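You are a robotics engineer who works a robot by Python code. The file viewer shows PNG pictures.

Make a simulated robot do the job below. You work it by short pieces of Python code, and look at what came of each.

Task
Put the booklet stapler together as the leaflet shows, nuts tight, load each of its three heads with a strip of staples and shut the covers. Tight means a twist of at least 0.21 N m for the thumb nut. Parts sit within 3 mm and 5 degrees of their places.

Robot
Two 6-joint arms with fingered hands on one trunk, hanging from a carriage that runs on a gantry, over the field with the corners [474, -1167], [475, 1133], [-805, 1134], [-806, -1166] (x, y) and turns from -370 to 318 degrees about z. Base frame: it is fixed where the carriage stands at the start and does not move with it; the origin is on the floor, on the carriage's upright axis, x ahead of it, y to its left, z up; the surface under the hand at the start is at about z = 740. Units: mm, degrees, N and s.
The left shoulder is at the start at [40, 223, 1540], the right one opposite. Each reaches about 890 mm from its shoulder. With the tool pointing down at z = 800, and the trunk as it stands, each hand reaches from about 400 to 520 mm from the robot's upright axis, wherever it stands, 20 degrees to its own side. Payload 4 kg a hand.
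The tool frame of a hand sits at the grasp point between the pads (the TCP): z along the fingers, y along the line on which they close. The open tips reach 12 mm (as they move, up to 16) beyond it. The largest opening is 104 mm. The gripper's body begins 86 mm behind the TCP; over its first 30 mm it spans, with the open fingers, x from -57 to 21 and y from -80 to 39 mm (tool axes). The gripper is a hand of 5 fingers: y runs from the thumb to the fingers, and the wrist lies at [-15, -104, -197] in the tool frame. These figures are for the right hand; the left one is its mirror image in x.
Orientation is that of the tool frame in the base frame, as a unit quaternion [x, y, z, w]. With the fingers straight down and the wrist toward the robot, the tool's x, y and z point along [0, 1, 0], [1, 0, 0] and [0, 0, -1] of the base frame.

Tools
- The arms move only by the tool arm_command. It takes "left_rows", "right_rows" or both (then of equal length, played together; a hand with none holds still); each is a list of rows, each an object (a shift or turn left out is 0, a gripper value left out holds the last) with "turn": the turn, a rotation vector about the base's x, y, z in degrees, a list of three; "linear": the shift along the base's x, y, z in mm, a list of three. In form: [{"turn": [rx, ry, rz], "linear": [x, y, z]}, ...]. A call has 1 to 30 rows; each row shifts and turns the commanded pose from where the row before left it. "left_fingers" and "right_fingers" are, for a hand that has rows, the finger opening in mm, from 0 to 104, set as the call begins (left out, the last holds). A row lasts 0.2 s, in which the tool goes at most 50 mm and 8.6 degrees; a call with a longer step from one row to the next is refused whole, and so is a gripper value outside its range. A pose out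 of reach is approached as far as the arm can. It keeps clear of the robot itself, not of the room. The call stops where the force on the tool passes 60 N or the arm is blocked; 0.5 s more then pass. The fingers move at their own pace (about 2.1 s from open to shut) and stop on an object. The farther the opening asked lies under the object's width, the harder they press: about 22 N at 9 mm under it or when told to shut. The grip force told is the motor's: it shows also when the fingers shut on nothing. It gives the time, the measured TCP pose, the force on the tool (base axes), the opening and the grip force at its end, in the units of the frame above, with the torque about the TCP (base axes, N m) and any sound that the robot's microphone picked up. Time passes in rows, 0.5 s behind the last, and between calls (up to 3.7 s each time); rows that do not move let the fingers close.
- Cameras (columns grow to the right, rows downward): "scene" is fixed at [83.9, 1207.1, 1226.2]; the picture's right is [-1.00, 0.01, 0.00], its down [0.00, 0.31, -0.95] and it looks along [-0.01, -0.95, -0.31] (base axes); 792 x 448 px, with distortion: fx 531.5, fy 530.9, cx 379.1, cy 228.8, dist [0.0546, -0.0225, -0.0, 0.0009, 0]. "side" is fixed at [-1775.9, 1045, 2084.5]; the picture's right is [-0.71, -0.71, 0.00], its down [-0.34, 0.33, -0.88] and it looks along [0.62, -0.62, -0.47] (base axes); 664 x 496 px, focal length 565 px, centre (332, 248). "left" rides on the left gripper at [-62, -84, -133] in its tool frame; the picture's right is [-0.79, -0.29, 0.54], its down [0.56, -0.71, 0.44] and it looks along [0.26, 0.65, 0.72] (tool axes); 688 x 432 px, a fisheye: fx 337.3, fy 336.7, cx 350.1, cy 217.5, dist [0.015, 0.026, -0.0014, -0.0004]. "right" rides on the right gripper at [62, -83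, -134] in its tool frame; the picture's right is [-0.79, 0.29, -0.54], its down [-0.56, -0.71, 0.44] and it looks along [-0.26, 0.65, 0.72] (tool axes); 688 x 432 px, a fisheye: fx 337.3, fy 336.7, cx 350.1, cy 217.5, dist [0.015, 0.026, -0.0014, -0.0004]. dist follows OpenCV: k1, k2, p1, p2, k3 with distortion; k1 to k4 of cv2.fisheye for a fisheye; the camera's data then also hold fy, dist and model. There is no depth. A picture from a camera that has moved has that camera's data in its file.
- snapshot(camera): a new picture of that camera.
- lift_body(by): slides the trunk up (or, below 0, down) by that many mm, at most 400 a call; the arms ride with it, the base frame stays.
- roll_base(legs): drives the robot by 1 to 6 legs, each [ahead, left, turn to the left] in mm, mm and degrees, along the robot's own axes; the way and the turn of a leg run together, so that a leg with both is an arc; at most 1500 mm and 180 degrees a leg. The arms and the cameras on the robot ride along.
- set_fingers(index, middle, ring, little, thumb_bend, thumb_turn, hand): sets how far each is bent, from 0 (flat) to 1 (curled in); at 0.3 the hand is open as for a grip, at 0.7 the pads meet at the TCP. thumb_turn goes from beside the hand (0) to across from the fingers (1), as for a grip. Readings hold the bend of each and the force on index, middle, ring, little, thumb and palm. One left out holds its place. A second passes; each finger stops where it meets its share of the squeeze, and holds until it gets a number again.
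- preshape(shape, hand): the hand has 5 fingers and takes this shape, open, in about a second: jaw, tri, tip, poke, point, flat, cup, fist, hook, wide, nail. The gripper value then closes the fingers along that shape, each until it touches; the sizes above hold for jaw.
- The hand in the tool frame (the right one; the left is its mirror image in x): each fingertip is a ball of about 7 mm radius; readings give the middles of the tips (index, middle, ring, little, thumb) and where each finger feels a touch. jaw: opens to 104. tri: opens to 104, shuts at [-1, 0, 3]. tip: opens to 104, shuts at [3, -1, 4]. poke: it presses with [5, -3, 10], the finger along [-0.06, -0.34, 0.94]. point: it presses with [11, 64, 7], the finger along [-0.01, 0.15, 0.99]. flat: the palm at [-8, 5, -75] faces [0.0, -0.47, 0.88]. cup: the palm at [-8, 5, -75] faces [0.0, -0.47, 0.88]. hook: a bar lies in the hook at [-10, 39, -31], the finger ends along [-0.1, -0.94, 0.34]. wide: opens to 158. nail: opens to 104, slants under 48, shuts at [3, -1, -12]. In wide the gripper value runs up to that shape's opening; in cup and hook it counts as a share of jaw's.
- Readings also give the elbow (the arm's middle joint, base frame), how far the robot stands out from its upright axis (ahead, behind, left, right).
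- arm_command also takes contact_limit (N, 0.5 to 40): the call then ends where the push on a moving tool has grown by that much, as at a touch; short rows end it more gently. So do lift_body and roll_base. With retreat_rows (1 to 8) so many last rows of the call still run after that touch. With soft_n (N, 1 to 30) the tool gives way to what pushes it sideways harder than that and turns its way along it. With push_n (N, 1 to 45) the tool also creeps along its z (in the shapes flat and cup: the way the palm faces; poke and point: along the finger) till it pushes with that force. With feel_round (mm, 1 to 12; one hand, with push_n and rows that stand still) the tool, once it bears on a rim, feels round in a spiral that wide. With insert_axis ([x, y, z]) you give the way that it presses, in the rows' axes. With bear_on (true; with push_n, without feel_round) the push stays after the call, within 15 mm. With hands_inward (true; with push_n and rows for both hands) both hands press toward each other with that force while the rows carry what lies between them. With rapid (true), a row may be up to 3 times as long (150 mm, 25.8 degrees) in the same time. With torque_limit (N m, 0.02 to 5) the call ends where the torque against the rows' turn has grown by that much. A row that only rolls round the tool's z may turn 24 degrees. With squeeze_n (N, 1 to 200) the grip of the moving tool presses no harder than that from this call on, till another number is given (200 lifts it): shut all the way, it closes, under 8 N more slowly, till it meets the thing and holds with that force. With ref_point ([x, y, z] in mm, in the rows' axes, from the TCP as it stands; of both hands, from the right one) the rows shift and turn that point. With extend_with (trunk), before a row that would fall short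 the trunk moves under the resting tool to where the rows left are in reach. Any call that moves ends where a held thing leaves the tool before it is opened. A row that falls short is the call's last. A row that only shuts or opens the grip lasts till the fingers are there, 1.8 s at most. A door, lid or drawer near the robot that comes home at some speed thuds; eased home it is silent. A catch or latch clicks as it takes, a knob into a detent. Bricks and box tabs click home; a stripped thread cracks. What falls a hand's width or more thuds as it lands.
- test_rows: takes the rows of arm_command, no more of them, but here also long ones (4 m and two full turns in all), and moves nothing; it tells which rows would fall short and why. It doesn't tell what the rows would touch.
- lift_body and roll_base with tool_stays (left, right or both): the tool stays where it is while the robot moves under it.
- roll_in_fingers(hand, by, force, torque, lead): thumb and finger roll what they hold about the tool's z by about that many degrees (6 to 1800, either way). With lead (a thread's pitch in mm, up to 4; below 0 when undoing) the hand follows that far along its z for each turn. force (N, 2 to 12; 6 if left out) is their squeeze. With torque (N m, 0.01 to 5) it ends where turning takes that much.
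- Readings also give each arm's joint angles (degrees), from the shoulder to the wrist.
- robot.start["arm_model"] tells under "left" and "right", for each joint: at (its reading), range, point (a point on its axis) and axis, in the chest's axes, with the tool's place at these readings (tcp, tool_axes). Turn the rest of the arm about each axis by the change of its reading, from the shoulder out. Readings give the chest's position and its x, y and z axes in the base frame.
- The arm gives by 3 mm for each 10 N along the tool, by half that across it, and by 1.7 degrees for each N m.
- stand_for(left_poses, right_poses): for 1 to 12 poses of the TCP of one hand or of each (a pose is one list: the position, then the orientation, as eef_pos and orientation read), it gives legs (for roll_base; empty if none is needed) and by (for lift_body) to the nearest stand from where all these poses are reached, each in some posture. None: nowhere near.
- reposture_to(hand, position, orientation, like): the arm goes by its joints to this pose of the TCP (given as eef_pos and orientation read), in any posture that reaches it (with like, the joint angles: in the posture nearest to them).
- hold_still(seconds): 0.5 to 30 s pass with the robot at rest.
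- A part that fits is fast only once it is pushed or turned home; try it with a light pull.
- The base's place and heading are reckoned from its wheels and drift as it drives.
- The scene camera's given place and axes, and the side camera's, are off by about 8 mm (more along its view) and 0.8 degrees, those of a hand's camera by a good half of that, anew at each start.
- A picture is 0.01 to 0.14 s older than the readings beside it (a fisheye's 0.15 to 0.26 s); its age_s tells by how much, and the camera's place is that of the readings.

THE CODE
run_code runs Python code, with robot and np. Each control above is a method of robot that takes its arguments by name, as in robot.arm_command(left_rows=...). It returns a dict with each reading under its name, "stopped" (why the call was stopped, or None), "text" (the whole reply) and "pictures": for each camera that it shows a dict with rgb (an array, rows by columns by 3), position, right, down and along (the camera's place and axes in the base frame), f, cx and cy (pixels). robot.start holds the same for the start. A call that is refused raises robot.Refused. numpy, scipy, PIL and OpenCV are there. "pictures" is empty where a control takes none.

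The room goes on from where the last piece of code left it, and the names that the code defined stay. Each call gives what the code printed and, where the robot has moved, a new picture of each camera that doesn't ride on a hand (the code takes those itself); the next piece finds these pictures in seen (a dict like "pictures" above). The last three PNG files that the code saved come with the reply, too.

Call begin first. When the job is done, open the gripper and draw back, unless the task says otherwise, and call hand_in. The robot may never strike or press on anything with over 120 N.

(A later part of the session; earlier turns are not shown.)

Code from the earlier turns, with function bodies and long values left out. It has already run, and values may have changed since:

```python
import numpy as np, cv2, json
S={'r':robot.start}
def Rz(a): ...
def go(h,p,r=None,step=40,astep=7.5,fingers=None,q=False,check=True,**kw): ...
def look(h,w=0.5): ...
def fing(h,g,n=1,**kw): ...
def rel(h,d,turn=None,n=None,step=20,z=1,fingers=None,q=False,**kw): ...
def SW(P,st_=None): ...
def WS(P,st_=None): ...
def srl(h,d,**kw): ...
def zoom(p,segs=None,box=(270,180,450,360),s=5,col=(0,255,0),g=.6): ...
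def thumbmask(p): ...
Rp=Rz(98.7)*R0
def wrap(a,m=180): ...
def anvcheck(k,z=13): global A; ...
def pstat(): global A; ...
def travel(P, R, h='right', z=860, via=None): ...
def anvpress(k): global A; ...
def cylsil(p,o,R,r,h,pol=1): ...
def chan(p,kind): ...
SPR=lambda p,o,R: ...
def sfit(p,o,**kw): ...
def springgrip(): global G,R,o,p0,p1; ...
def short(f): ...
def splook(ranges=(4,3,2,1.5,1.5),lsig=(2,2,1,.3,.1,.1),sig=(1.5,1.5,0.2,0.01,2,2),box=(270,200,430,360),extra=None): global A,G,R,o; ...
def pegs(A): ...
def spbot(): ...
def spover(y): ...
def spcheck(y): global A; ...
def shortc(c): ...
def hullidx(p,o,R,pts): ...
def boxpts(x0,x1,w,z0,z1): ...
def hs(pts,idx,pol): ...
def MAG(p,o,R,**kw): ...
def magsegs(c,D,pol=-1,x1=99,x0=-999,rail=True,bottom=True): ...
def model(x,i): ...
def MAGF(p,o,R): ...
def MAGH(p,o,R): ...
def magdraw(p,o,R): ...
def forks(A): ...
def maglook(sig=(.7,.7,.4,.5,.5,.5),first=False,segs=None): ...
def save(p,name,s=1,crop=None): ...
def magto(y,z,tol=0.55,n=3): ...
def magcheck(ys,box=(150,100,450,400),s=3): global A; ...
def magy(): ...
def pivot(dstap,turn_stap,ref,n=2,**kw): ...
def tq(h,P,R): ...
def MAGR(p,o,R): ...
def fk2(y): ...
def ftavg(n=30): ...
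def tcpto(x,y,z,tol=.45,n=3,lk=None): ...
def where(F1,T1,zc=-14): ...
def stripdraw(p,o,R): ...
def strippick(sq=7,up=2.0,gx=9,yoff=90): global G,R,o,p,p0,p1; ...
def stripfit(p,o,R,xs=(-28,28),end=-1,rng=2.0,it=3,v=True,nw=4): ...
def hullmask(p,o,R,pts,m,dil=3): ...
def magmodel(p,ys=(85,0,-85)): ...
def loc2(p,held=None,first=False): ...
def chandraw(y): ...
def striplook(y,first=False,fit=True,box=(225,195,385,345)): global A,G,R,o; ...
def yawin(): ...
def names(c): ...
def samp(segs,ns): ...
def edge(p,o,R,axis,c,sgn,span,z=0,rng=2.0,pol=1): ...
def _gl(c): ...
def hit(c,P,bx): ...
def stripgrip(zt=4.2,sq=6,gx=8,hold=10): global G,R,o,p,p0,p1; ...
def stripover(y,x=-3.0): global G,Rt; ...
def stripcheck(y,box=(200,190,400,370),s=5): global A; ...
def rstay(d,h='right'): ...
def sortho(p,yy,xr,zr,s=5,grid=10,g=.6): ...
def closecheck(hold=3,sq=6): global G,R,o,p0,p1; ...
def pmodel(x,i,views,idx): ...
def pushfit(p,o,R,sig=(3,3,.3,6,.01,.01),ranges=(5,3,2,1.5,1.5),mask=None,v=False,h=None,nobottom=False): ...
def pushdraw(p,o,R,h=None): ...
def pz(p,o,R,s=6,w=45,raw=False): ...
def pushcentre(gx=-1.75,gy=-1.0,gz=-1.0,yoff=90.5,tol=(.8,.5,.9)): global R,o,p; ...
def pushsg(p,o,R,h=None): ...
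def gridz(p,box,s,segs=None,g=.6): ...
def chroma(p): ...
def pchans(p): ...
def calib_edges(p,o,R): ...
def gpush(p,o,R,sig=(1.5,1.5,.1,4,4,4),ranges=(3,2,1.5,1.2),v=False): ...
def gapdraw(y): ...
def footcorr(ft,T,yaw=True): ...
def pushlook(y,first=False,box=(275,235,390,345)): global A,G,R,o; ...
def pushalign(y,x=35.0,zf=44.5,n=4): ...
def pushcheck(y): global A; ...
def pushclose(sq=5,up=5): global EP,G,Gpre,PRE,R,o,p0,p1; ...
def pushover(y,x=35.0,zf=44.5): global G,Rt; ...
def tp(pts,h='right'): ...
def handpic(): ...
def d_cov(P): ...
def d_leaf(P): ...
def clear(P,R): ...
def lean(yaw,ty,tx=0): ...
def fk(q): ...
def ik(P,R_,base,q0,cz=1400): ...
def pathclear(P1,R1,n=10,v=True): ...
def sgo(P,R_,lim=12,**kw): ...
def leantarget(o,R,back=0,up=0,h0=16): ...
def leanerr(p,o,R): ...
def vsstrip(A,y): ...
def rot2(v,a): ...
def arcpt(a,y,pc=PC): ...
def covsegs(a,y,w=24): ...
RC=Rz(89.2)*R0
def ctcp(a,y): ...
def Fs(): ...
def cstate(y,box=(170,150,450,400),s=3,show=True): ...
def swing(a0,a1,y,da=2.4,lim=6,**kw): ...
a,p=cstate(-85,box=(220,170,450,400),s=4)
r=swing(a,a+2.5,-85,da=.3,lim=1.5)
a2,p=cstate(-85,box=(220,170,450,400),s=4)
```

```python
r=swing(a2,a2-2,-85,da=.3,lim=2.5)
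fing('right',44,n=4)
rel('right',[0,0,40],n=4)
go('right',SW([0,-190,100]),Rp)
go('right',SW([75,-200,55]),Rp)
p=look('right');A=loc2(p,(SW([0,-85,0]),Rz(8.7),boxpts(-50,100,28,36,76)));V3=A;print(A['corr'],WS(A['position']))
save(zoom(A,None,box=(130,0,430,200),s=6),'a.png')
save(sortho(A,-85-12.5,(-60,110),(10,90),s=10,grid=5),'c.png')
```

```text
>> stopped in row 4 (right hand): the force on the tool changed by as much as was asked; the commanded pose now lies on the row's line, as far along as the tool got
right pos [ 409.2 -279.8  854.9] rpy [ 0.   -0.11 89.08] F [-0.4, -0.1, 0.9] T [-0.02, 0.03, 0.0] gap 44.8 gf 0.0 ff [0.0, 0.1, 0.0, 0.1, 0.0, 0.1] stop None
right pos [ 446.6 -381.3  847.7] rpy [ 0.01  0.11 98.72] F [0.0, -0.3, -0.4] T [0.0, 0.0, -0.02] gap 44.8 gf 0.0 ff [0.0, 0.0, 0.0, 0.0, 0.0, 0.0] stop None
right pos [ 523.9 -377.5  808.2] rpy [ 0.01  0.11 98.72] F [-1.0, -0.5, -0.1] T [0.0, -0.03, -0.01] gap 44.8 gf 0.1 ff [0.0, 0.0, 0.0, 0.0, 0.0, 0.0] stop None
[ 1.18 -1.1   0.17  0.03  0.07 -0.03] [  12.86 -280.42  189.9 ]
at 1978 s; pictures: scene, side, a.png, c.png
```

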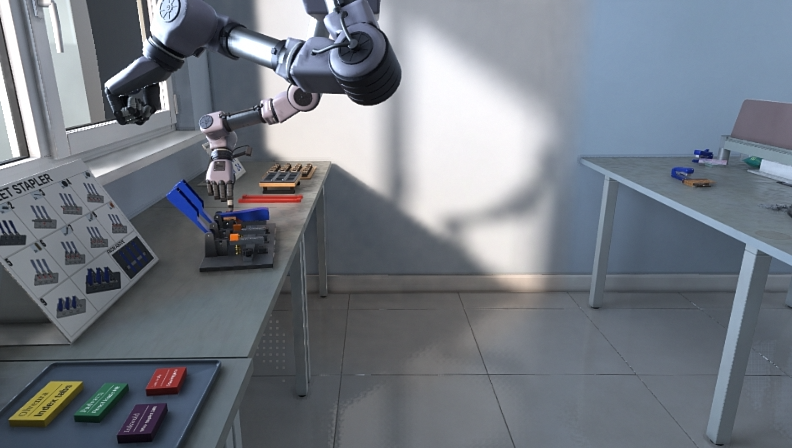

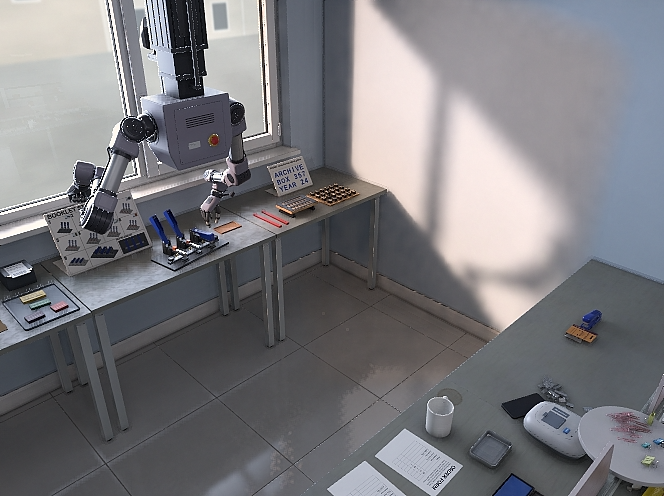

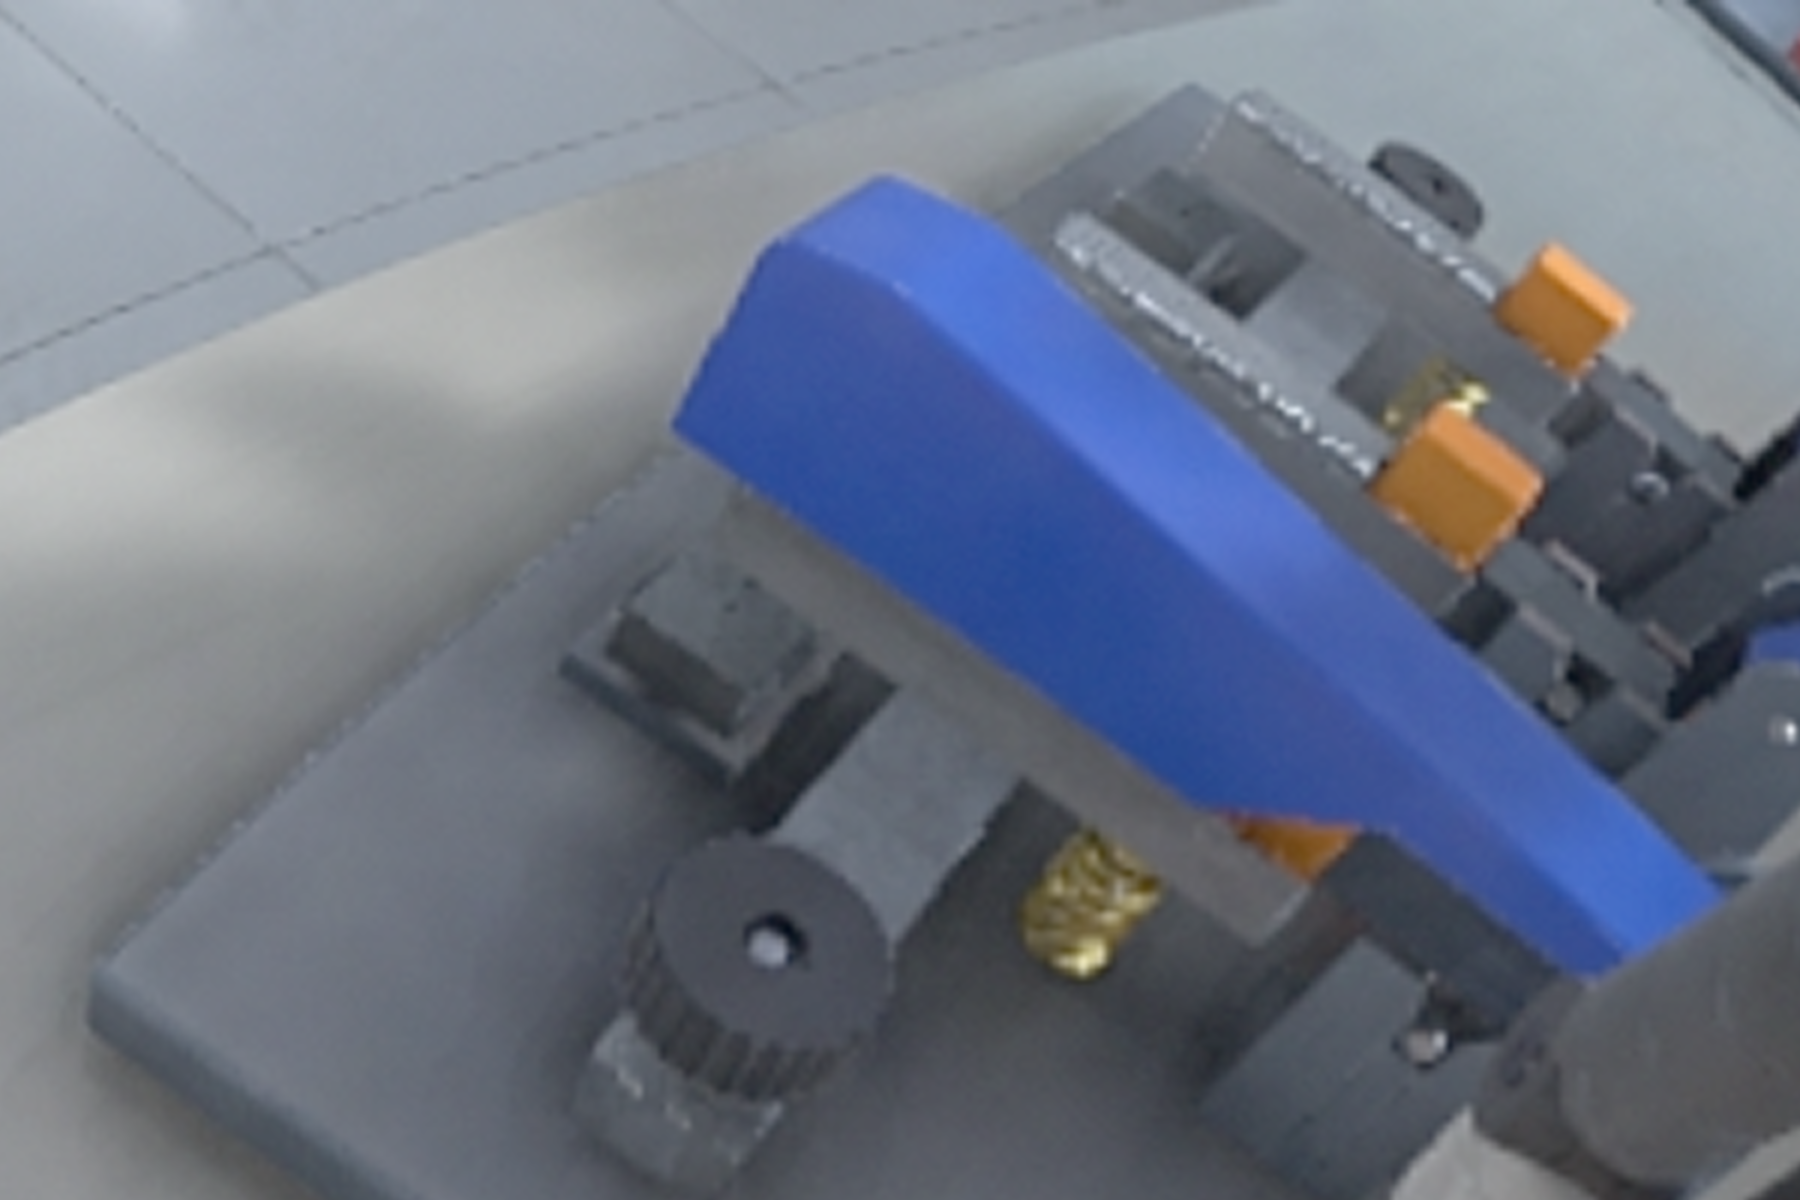

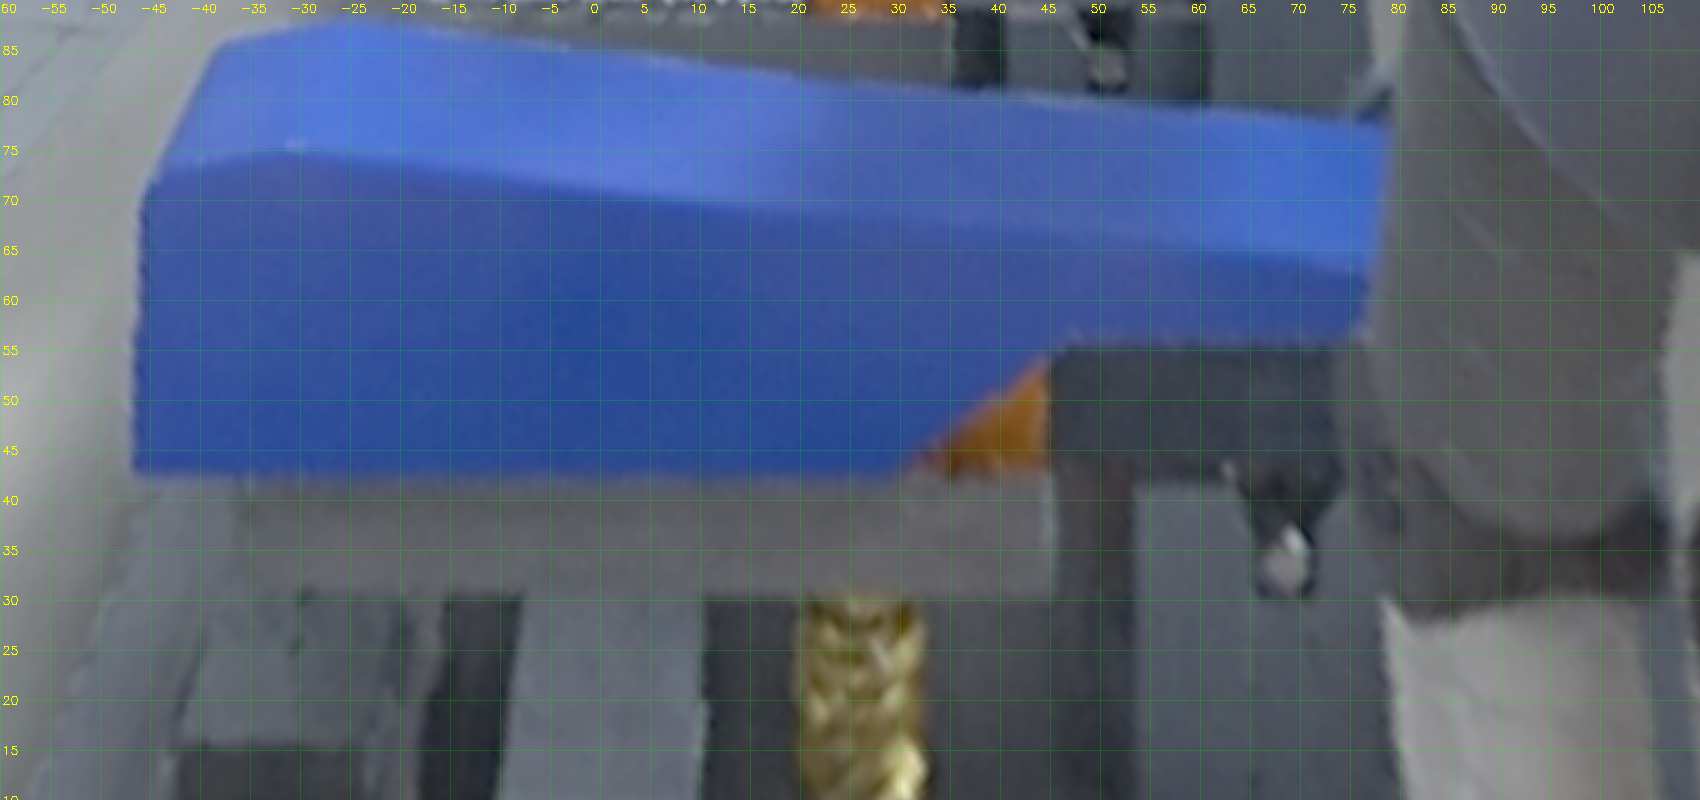

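```python
def cover1(y,base):
    go('right',SW([60,y-100,225]),RC)
    b=S['r']['robot x, y, heading'];rstay([base[0]-b[0],base[1]-b[1]])
    go('right',ctcp(126,y)+[0,0,52],RC,step=20)
    p=look('right');ia=zoom(p,covsegs(126,y,25),box=(150,130,450,400),s=3);save(ia,'b.png')
    r=go('right',ctcp(126,y),RC,step=4,contact_limit=2.5);assert not r['stopped']
    fing('right',0,n=6,squeeze_n=4)
    a,p=cstate(y);ff=S['r']['right_finger forces'];assert ff[0]>1.5 and ff[4]>1.5 and S['r']['right_finger_gap']>18
    for a1 in (96,55,15):
        r=swing(a,a1,y,lim=5);a,p=cstate(y,box=(220,170,450,400),s=4)
        if r['stopped']: break
        F=Fs()
        if np.linalg.norm(F)>1.5: srl('right',np.clip(F*.35,-1,1),n=1,q=True,z=1)
    return a
a=cover1(0,(140,-5))
```

```text
right pos [ 492.6 -281.8  975.9] rpy [ 0.    0.   89.31] F [-0.7, 0.5, -0.7] T [0.02, 0.0, -0.01] gap 44.8 gf 0.1 ff [0.1, 0.0, 0.0, 0.0, 0.0, 0.1] stop None
base [140.8, -3.3, -0.4] None [ 493.5 -282.3  977. ]
right pos [ 584.6 -168.7  963. ] rpy [ 0.   -0.11 89.31] F [-0.7, -0.2, -0.2] T [0.02, 0.0, 0.04] gap 44.8 gf 0.1 ff [0.0, 0.0, 0.1, 0.0, 0.0, 0.1] stop None
right pos [ 582.3 -167.4  909.5] rpy [ 0.   -0.11 89.31] F [-0.7, 0.5, -0.2] T [0.0, -0.02, -0.01] gap 44.8 gf 0.1 ff [0.0, 0.0, 0.0, 0.0, 0.0, 0.1] stop None
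pinch [161.21  -0.24 154.8 ] angle 125.5 r 119.4 F radial 0.6 tang(close+) 0.3 side 0.4 ff [3.5, 0.1, 0.1, 0.1, 3.2, 0.1] gap 20.4
pinch [104.87   0.49 175.5 ] angle 96.4 r 119.3 F radial 1.3 tang(close+) -0.6 side -0.4 ff [3.9, 0.0, 0.0, 0.0, 4.4, 0.1] gap 20.2
pinch [ 20.67   0.93 153.3 ] angle 53.9 r 120.6 F radial -1.2 tang(close+) 0.4 side 0.1 ff [3.1, 0.0, 0.0, 0.1, 3.1, 0.0] gap 19.0
pinch [-24.22   0.42  86.39] angle 14.9 r 120.9 F radial -2.2 tang(close+) 0.6 side -0.9 ff [3.4, 0.1, 0.0, 0.1, 4.0, 0.1] gap 20.5
at 2004 s; pictures: scene, side, b.png, a.png
```

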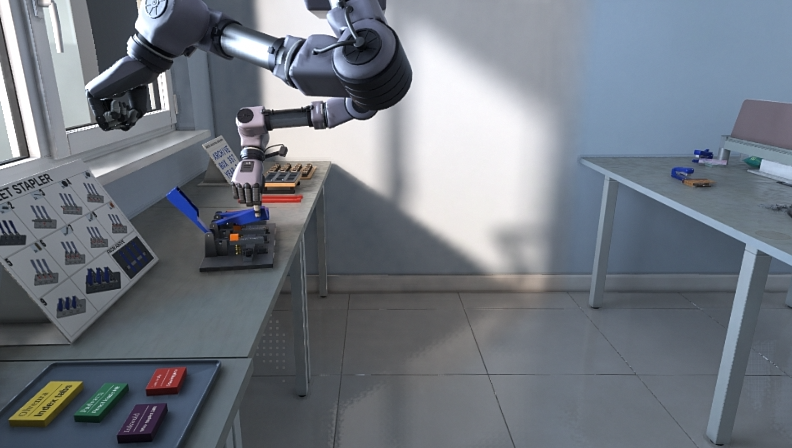

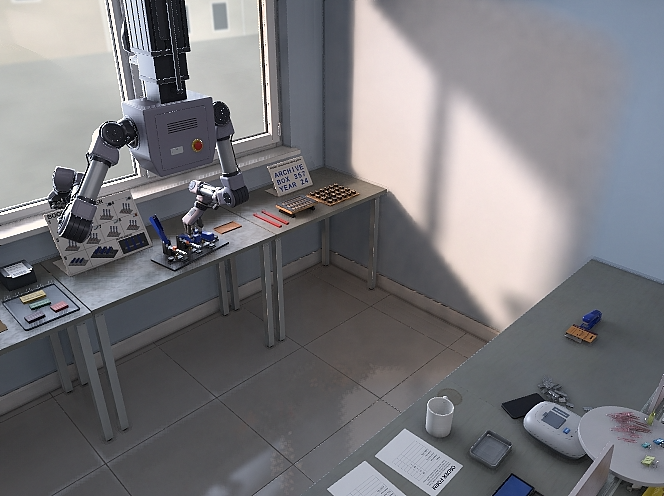

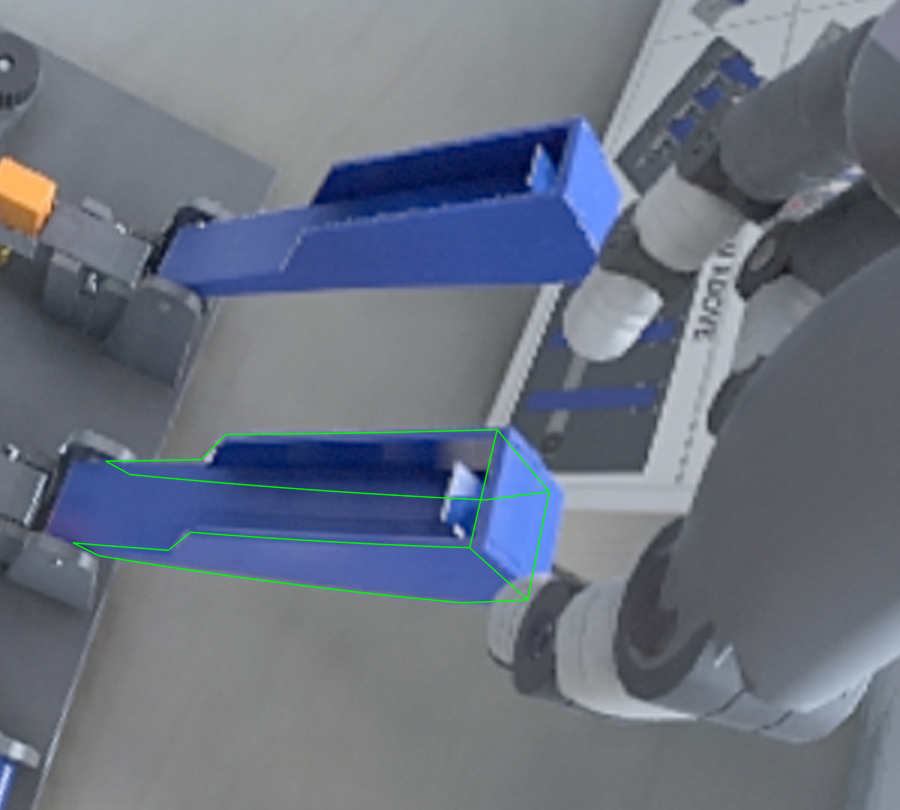

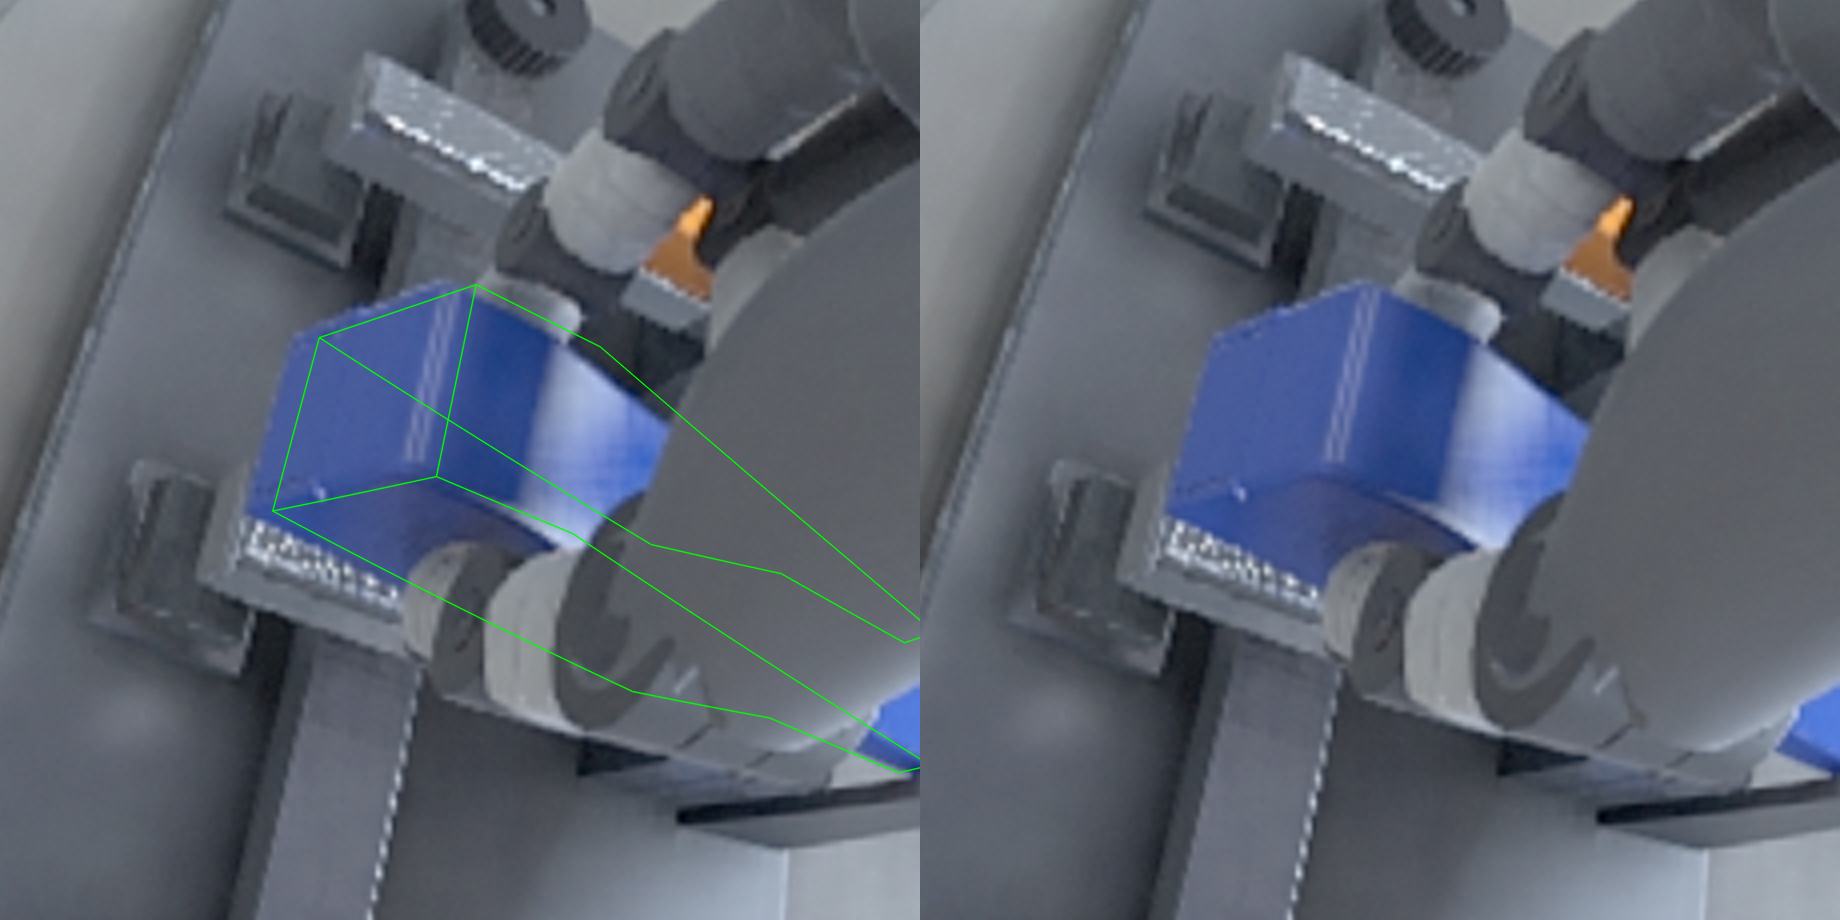

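```python
def cover2(y):
    a,p=cstate(y,show=False)
    r=swing(a,-2,y,da=.7,lim=2.5);a,p=cstate(y,show=False)
    r=swing(a,a-3,y,da=.35,lim=3.0);a,p=cstate(y,show=False)
    r=swing(a,a+2.5,y,da=.3,lim=1.5);print('pull resisted:',bool(r['stopped']));a,p=cstate(y,show=False)
    r=swing(a,a-3,y,da=.3,lim=2.5);a,p=cstate(y,box=(220,170,450,400),s=4)
    return a
a=cover2(0)
```

```text
pinch [-23.76   0.14  86.2 ] angle 14.8 r 120.4 F radial -1.2 tang(close+) 0.1 side -0.8 ff [4.0, 0.0, 0.0, 0.0, 4.3, 0.0] gap 20.5
  >> heard: click
  >> stopped in row 20 (right hand): the force on the tool changed by as much as was asked; the commanded pose now lies on the row's line, as far along as the tool got
pinch [-26.42   1.25  60.9 ] angle 2.7 r 119.5 F radial -1.7 tang(close+) -0.1 side -0.3 ff [3.3, 0.0, 0.0, 0.0, 4.3, 0.1] gap 20.0
  >> stopped in row 4 (right hand): the force on the tool changed by as much as was asked; the commanded pose now lies on the row's line, as far along as the tool got
pinch [-26.61   1.38  60.9 ] angle 2.7 r 119.7 F radial -0.7 tang(close+) -1.1 side -1.0 ff [3.1, 0.0, 0.1, 0.0, 4.7, 0.1] gap 18.8
  >> stopped in row 5 (right hand): the force on the tool changed by as much as was asked; the commanded pose now lies on the row's line, as far along as the tool got
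pull resisted: True
pinch [-27.3    1.49  62.6 ] angle 3.5 r 120.4 F radial -0.3 tang(close+) 1.4 side -1.8 ff [2.7, 0.0, 0.0, 0.0, 4.7, 0.0] gap 18.8
  >> stopped in row 5 (right hand): the force on the tool changed by as much as was asked; the commanded pose now lies on the row's line, as far along as the tool got
pinch [-26.29   1.44  60.8 ] angle 2.6 r 119.4 F radial 0.3 tang(close+) -0.8 side -0.5 ff [3.6, 0.0, 0.0, 0.1, 4.1, 0.1] gap 18.6
at 2015 s; pictures: scene, side, a.png
```

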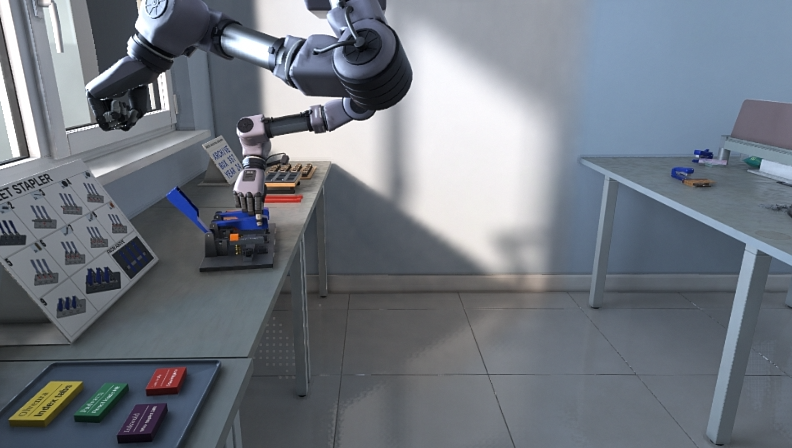

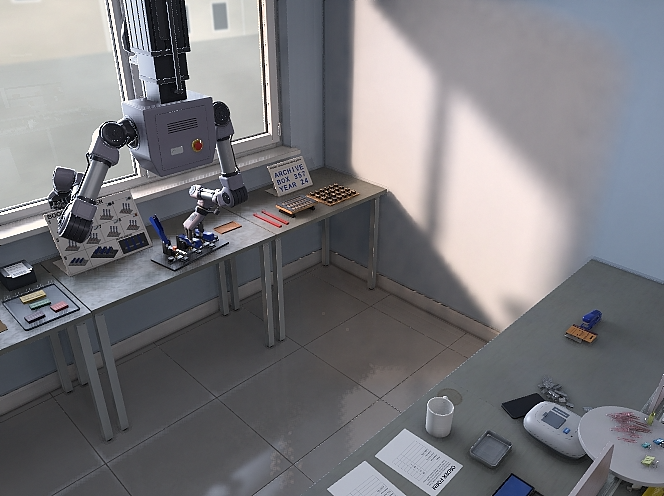

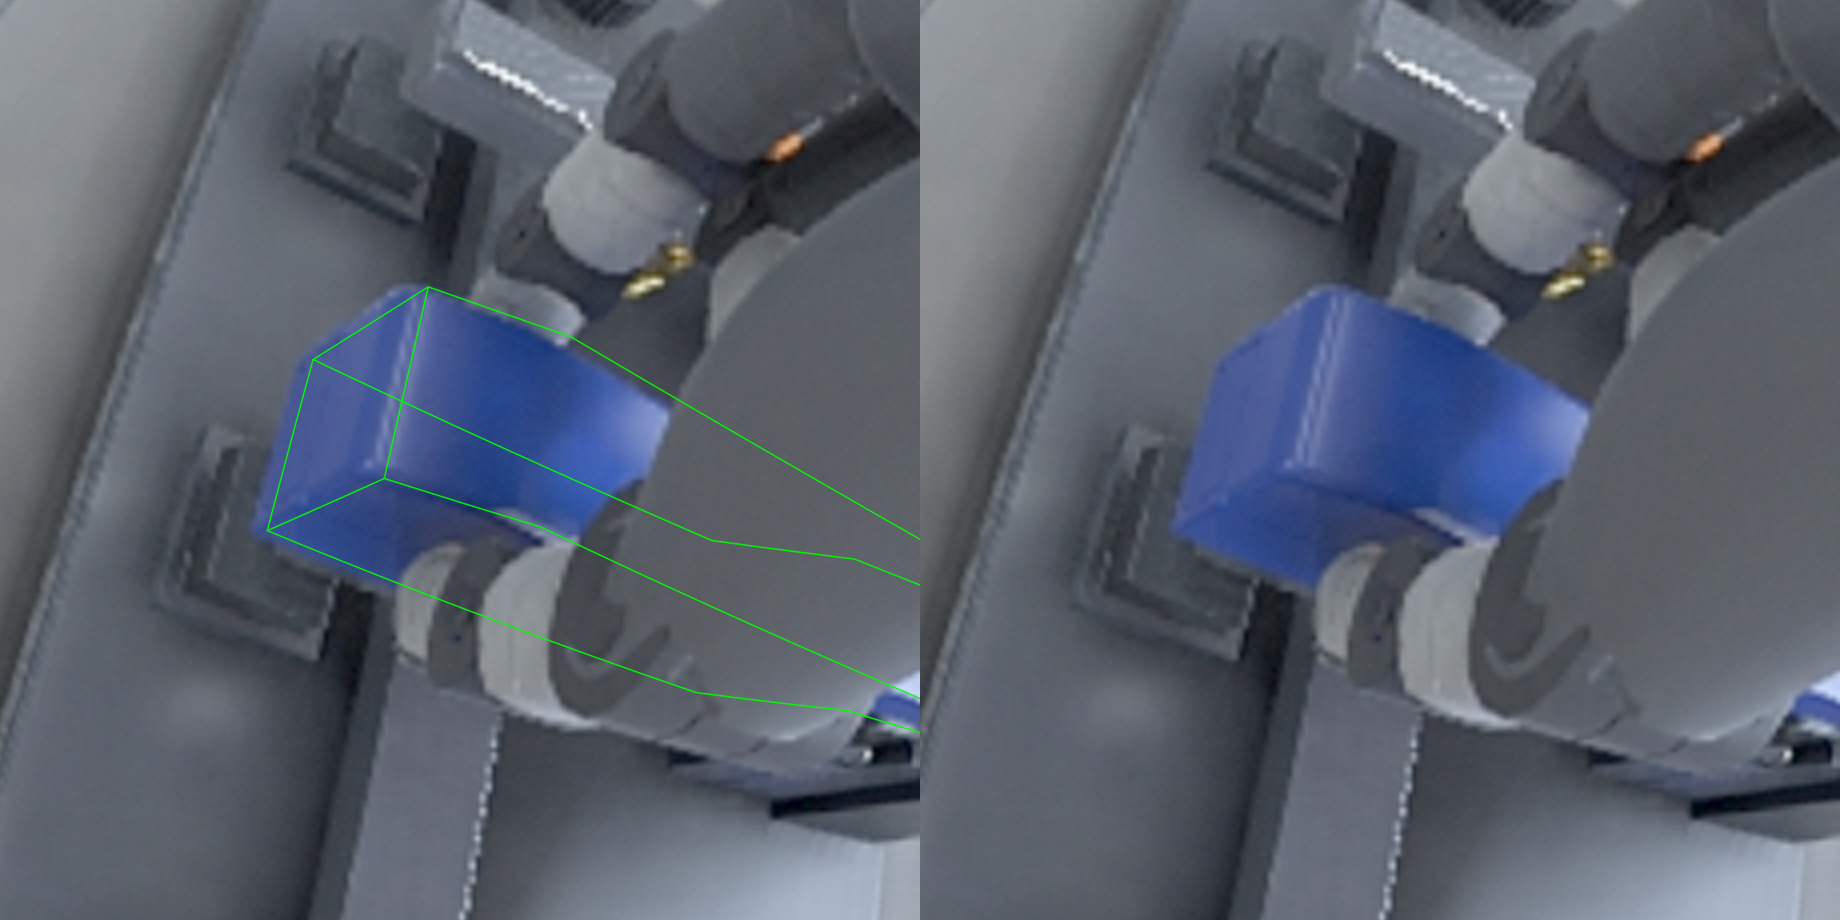

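```python
fing('right',44,n=4)
rel('right',[0,0,45],n=4)
a=cover1(85,(128,80))
```

```text
right pos [ 395.1 -194.9  861.2] rpy [ 0.    0.   89.31] F [0.1, -0.1, -0.1] T [-0.01, -0.02, 0.01] gap 43.2 gf 0.1 ff [0.1, 0.0, 0.1, 0.0, 0.0, 0.1] stop None
right pos [ 480.7 -196.7  978.3] rpy [-0.11 -0.   88.74] F [-0.3, -0.7, 0.4] T [0.01, -0.02, 0.01] gap 43.3 gf 0.1 ff [0.1, 0.0, 0.1, 0.0, 0.0, 0.0] stop None
base [128.7, 77.5, 0.5] None [ 478.9 -197.   977.5]
right pos [572.2 -83.7 962.9] rpy [-0.23 -0.   89.31] F [-0.3, 1.2, 0.1] T [-0.01, 0.0, -0.03] gap 43.3 gf 0.2 ff [0.0, 0.0, 0.0, 0.0, 0.1, 0.1] stop None
right pos [571.2 -83.3 908.9] rpy [ 0.34 -0.11 89.31] F [0.0, 0.1, 0.6] T [0.0, -0.03, 0.0] gap 43.3 gf 0.2 ff [0.1, 0.0, 0.0, 0.0, 0.0, 0.1] stop None
pinch [163.07  84.15 154.52] angle 126.4 r 120.2 F radial 0.4 tang(close+) 0.5 side -0.4 ff [3.0, 0.0, 0.1, 0.1, 3.6, 0.0] gap 21.5
pinch [104.46  85.22 177.02] angle 96.2 r 120.8 F radial 1.9 tang(close+) -0.1 side -0.5 ff [3.4, 0.0, 0.1, 0.0, 3.9, 0.1] gap 21.1
pinch [ 21.42  85.99 155.12] angle 54.7 r 121.6 F radial -1.2 tang(close+) 0.4 side -1.4 ff [2.7, 0.0, 0.0, 0.1, 4.0, 0.1] gap 20.9
pinch [-22.83  85.68  86.92] angle 15.3 r 119.7 F radial 0.4 tang(close+) 0.3 side -1.1 ff [3.0, 0.0, 0.0, 0.1, 4.0, 0.0] gap 19.7
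at 2044 s; pictures: scene, side, b.png, a.png
```

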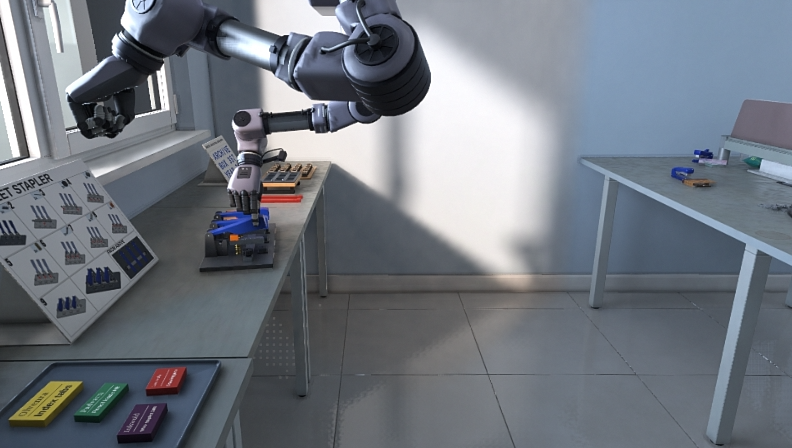

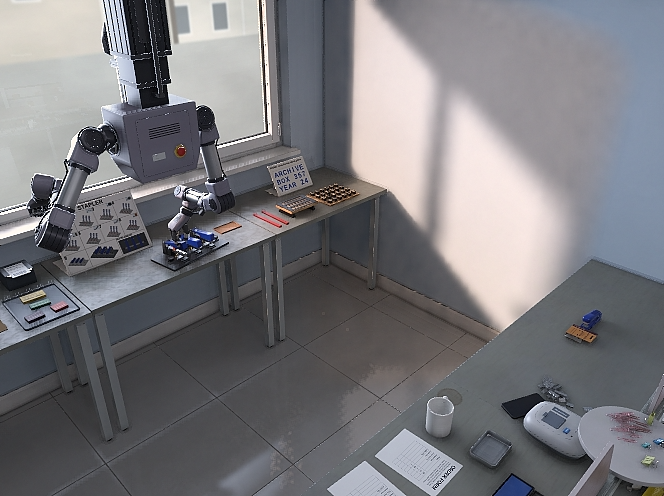

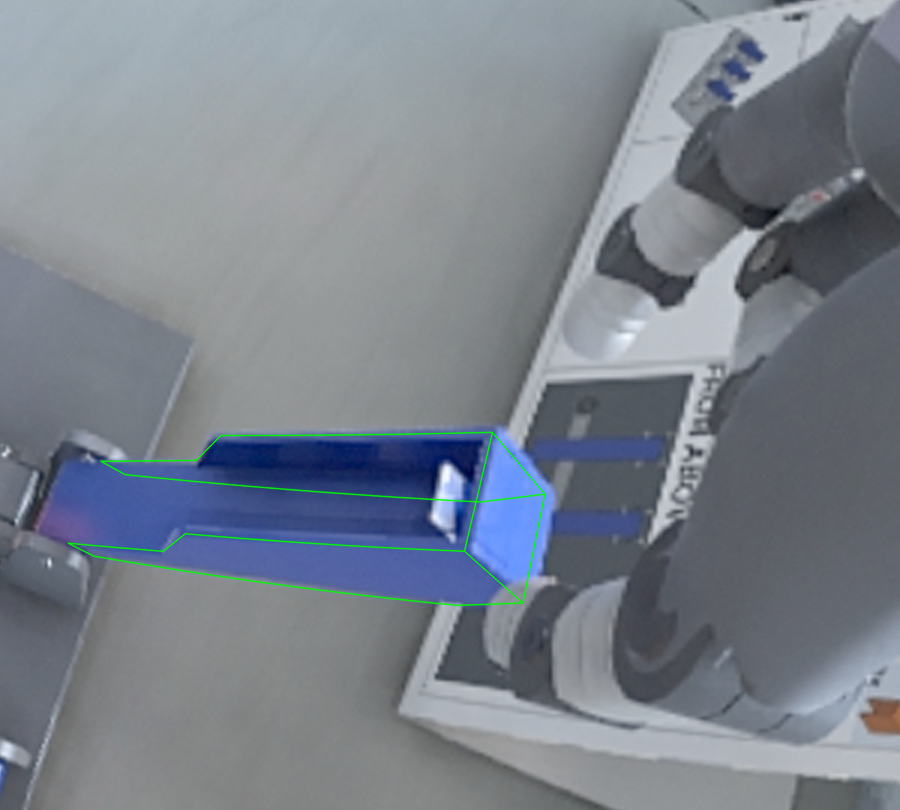

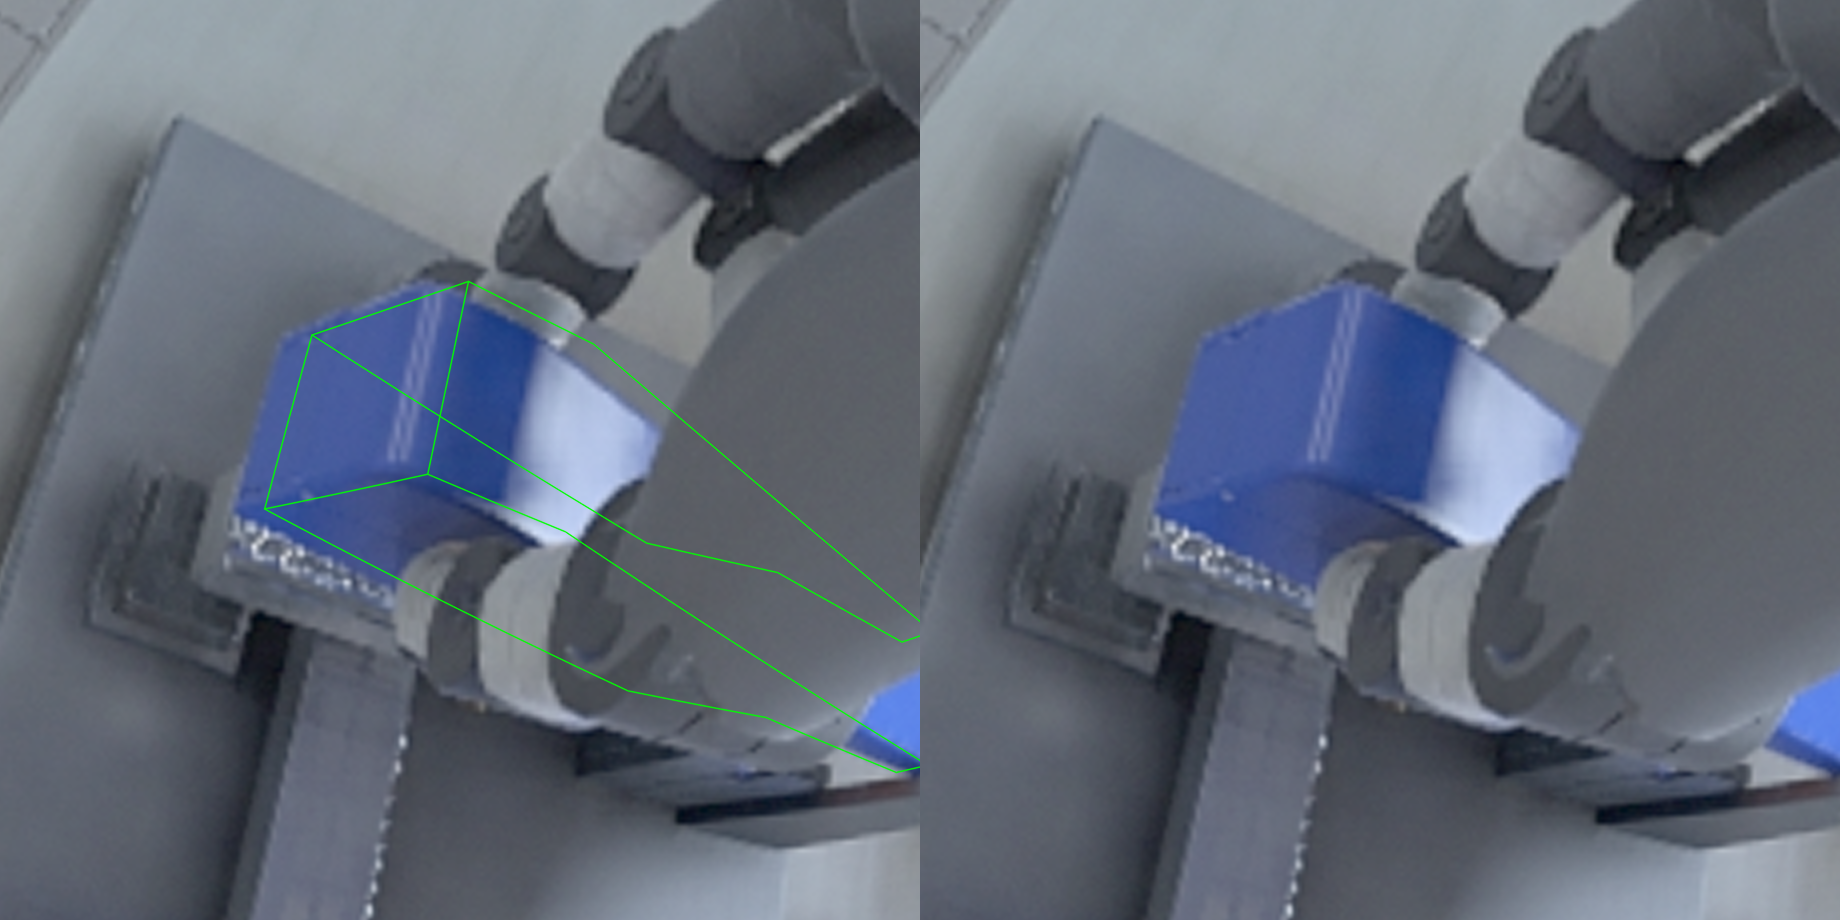

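```python
a=cover2(85)
```

```text
pinch [-22.83  85.68  87.02] angle 15.3 r 119.7 F radial 0.6 tang(close+) 0.2 side -0.6 ff [2.9, 0.1, 0.1, 0.0, 4.1, 0.0] gap 19.7
  >> stopped in row 11 (right hand): the force on the tool changed by as much as was asked; the commanded pose now lies on the row's line, as far along as the tool got
pinch [-25.18  86.14  72.91] angle 8.5 r 119.3 F radial -1.3 tang(close+) 0.2 side -1.7 ff [2.4, 0.0, 0.0, 0.0, 4.3, 0.1] gap 21.9
pinch [-26.42  86.03  67.41] angle 5.8 r 119.9 F radial -2.0 tang(close+) 0.7 side -1.3 ff [2.8, 0.1, 0.0, 0.0, 4.2, 0.1] gap 21.0
  >> stopped in row 8 (right hand): the force on the tool changed by as much as was asked; the commanded pose now lies on the row's line, as far along as the tool got
pull resisted: True
pinch [-26.63  85.96  70.91] angle 7.4 r 120.5 F radial -2.1 tang(close+) 0.2 side -2.8 ff [2.1, 0.0, 0.0, 0.0, 4.8, 0.1] gap 20.8
pinch [-26.97  85.1   65.42] angle 4.8 r 120.3 F radial -1.2 tang(close+) 1.2 side -2.3 ff [2.0, 0.0, 0.0, 0.0, 4.5, 0.0] gap 19.8
at 2056 s; pictures: scene, side, a.png
```

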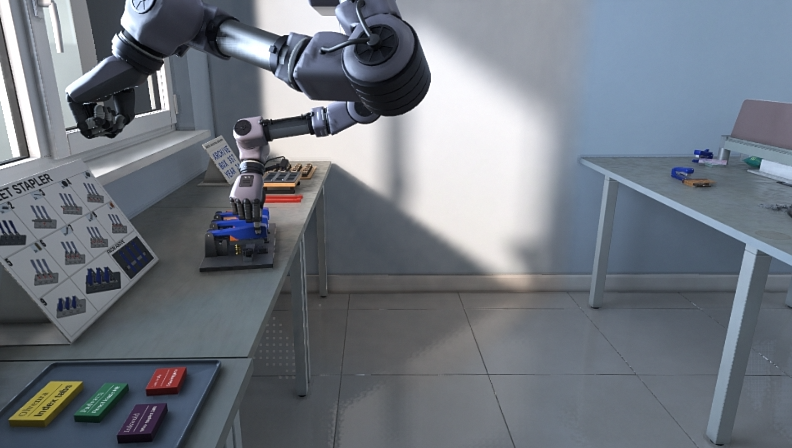

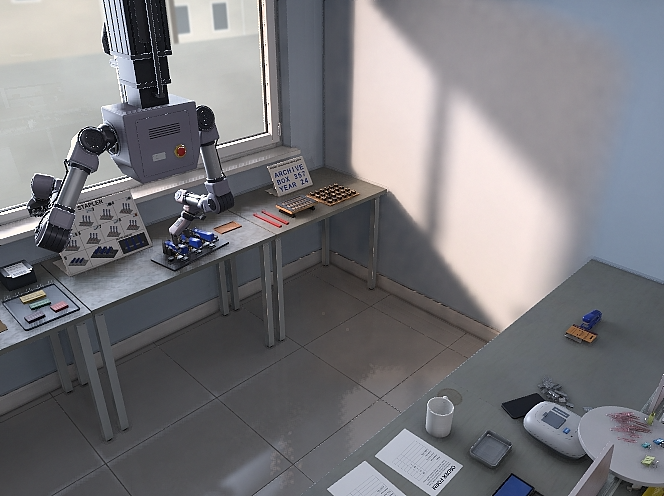

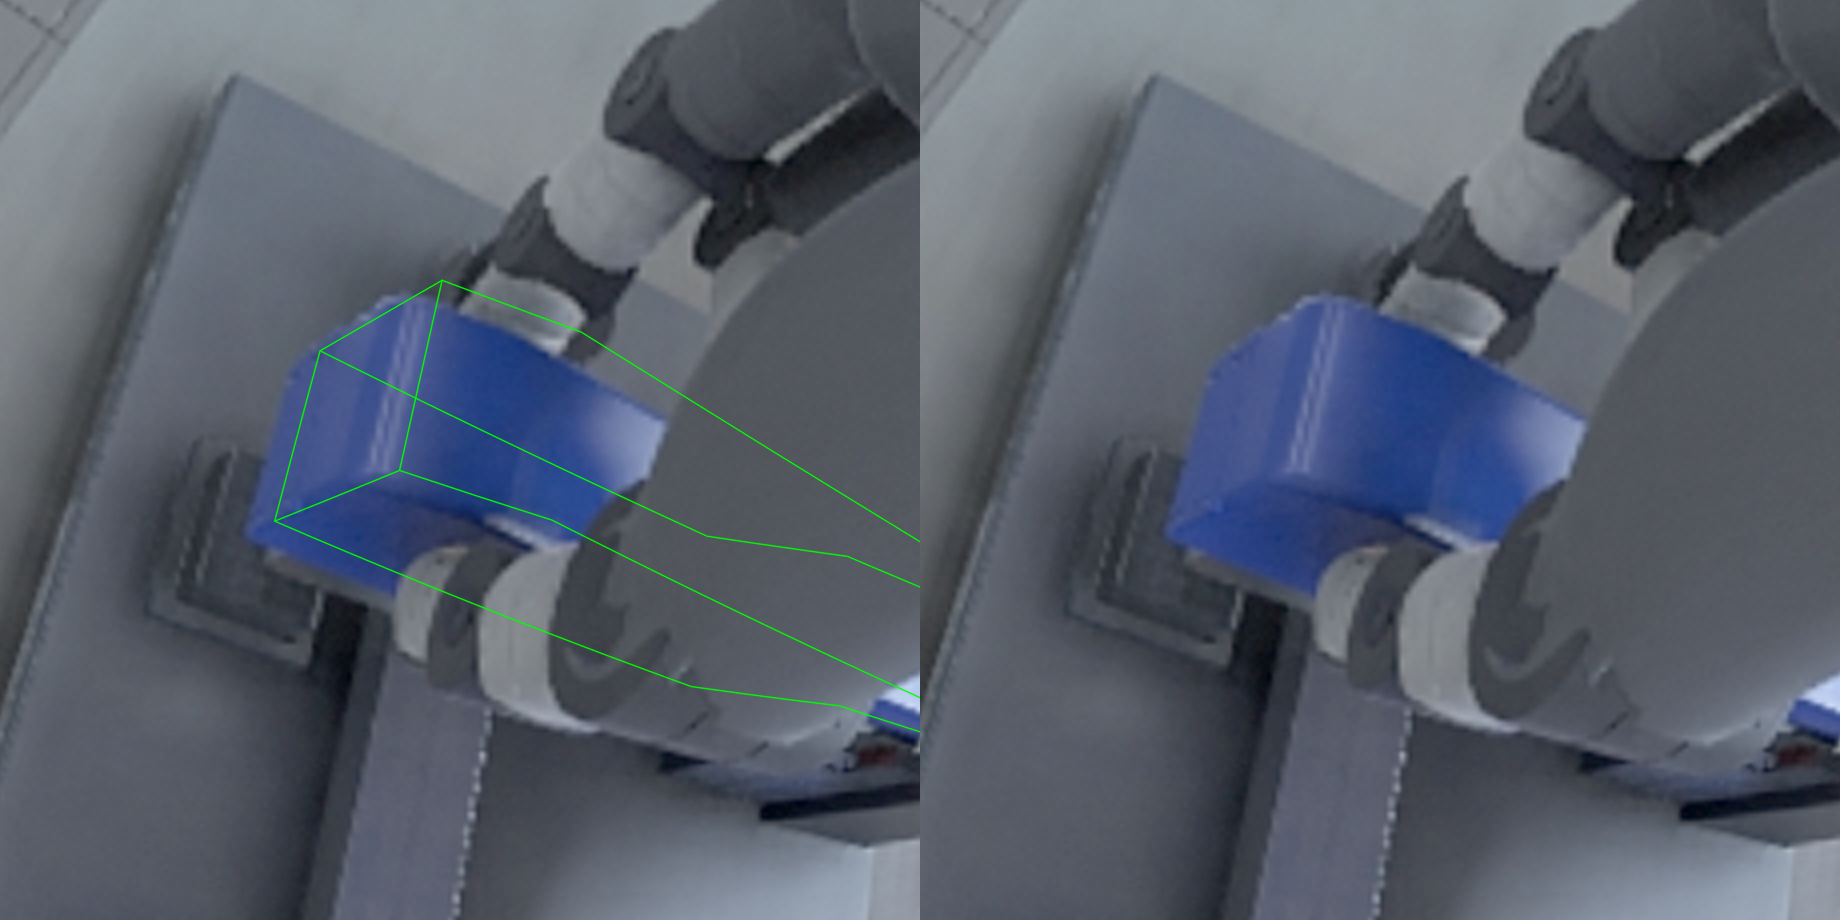

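```python
srl('right',[0.4,-0.9,0],n=1,q=True,z=2)
a,p=cstate(85,show=False)
r=swing(a,-1,85,da=.45,lim=3.0);a,p=cstate(85,box=(220,170,450,400),s=4)
```

```text
pinch [-26.92  84.79  65.12] angle 4.7 r 120.2 F radial 0.2 tang(close+) 0.9 side -1.3 ff [2.8, 0.0, 0.0, 0.0, 3.9, 0.0] gap 19.5
  >> heard: click
  >> stopped in row 6 (right hand): the force on the tool changed by as much as was asked; the commanded pose now lies on the row's line, as far along as the tool got
pinch [-26.03  84.65  63.22] angle 3.8 r 119.2 F radial 0.1 tang(close+) -1.2 side -0.1 ff [3.7, 0.0, 0.0, 0.0, 3.7, 0.1] gap 20.3
at 2060 s; pictures: scene, side, a.png
```

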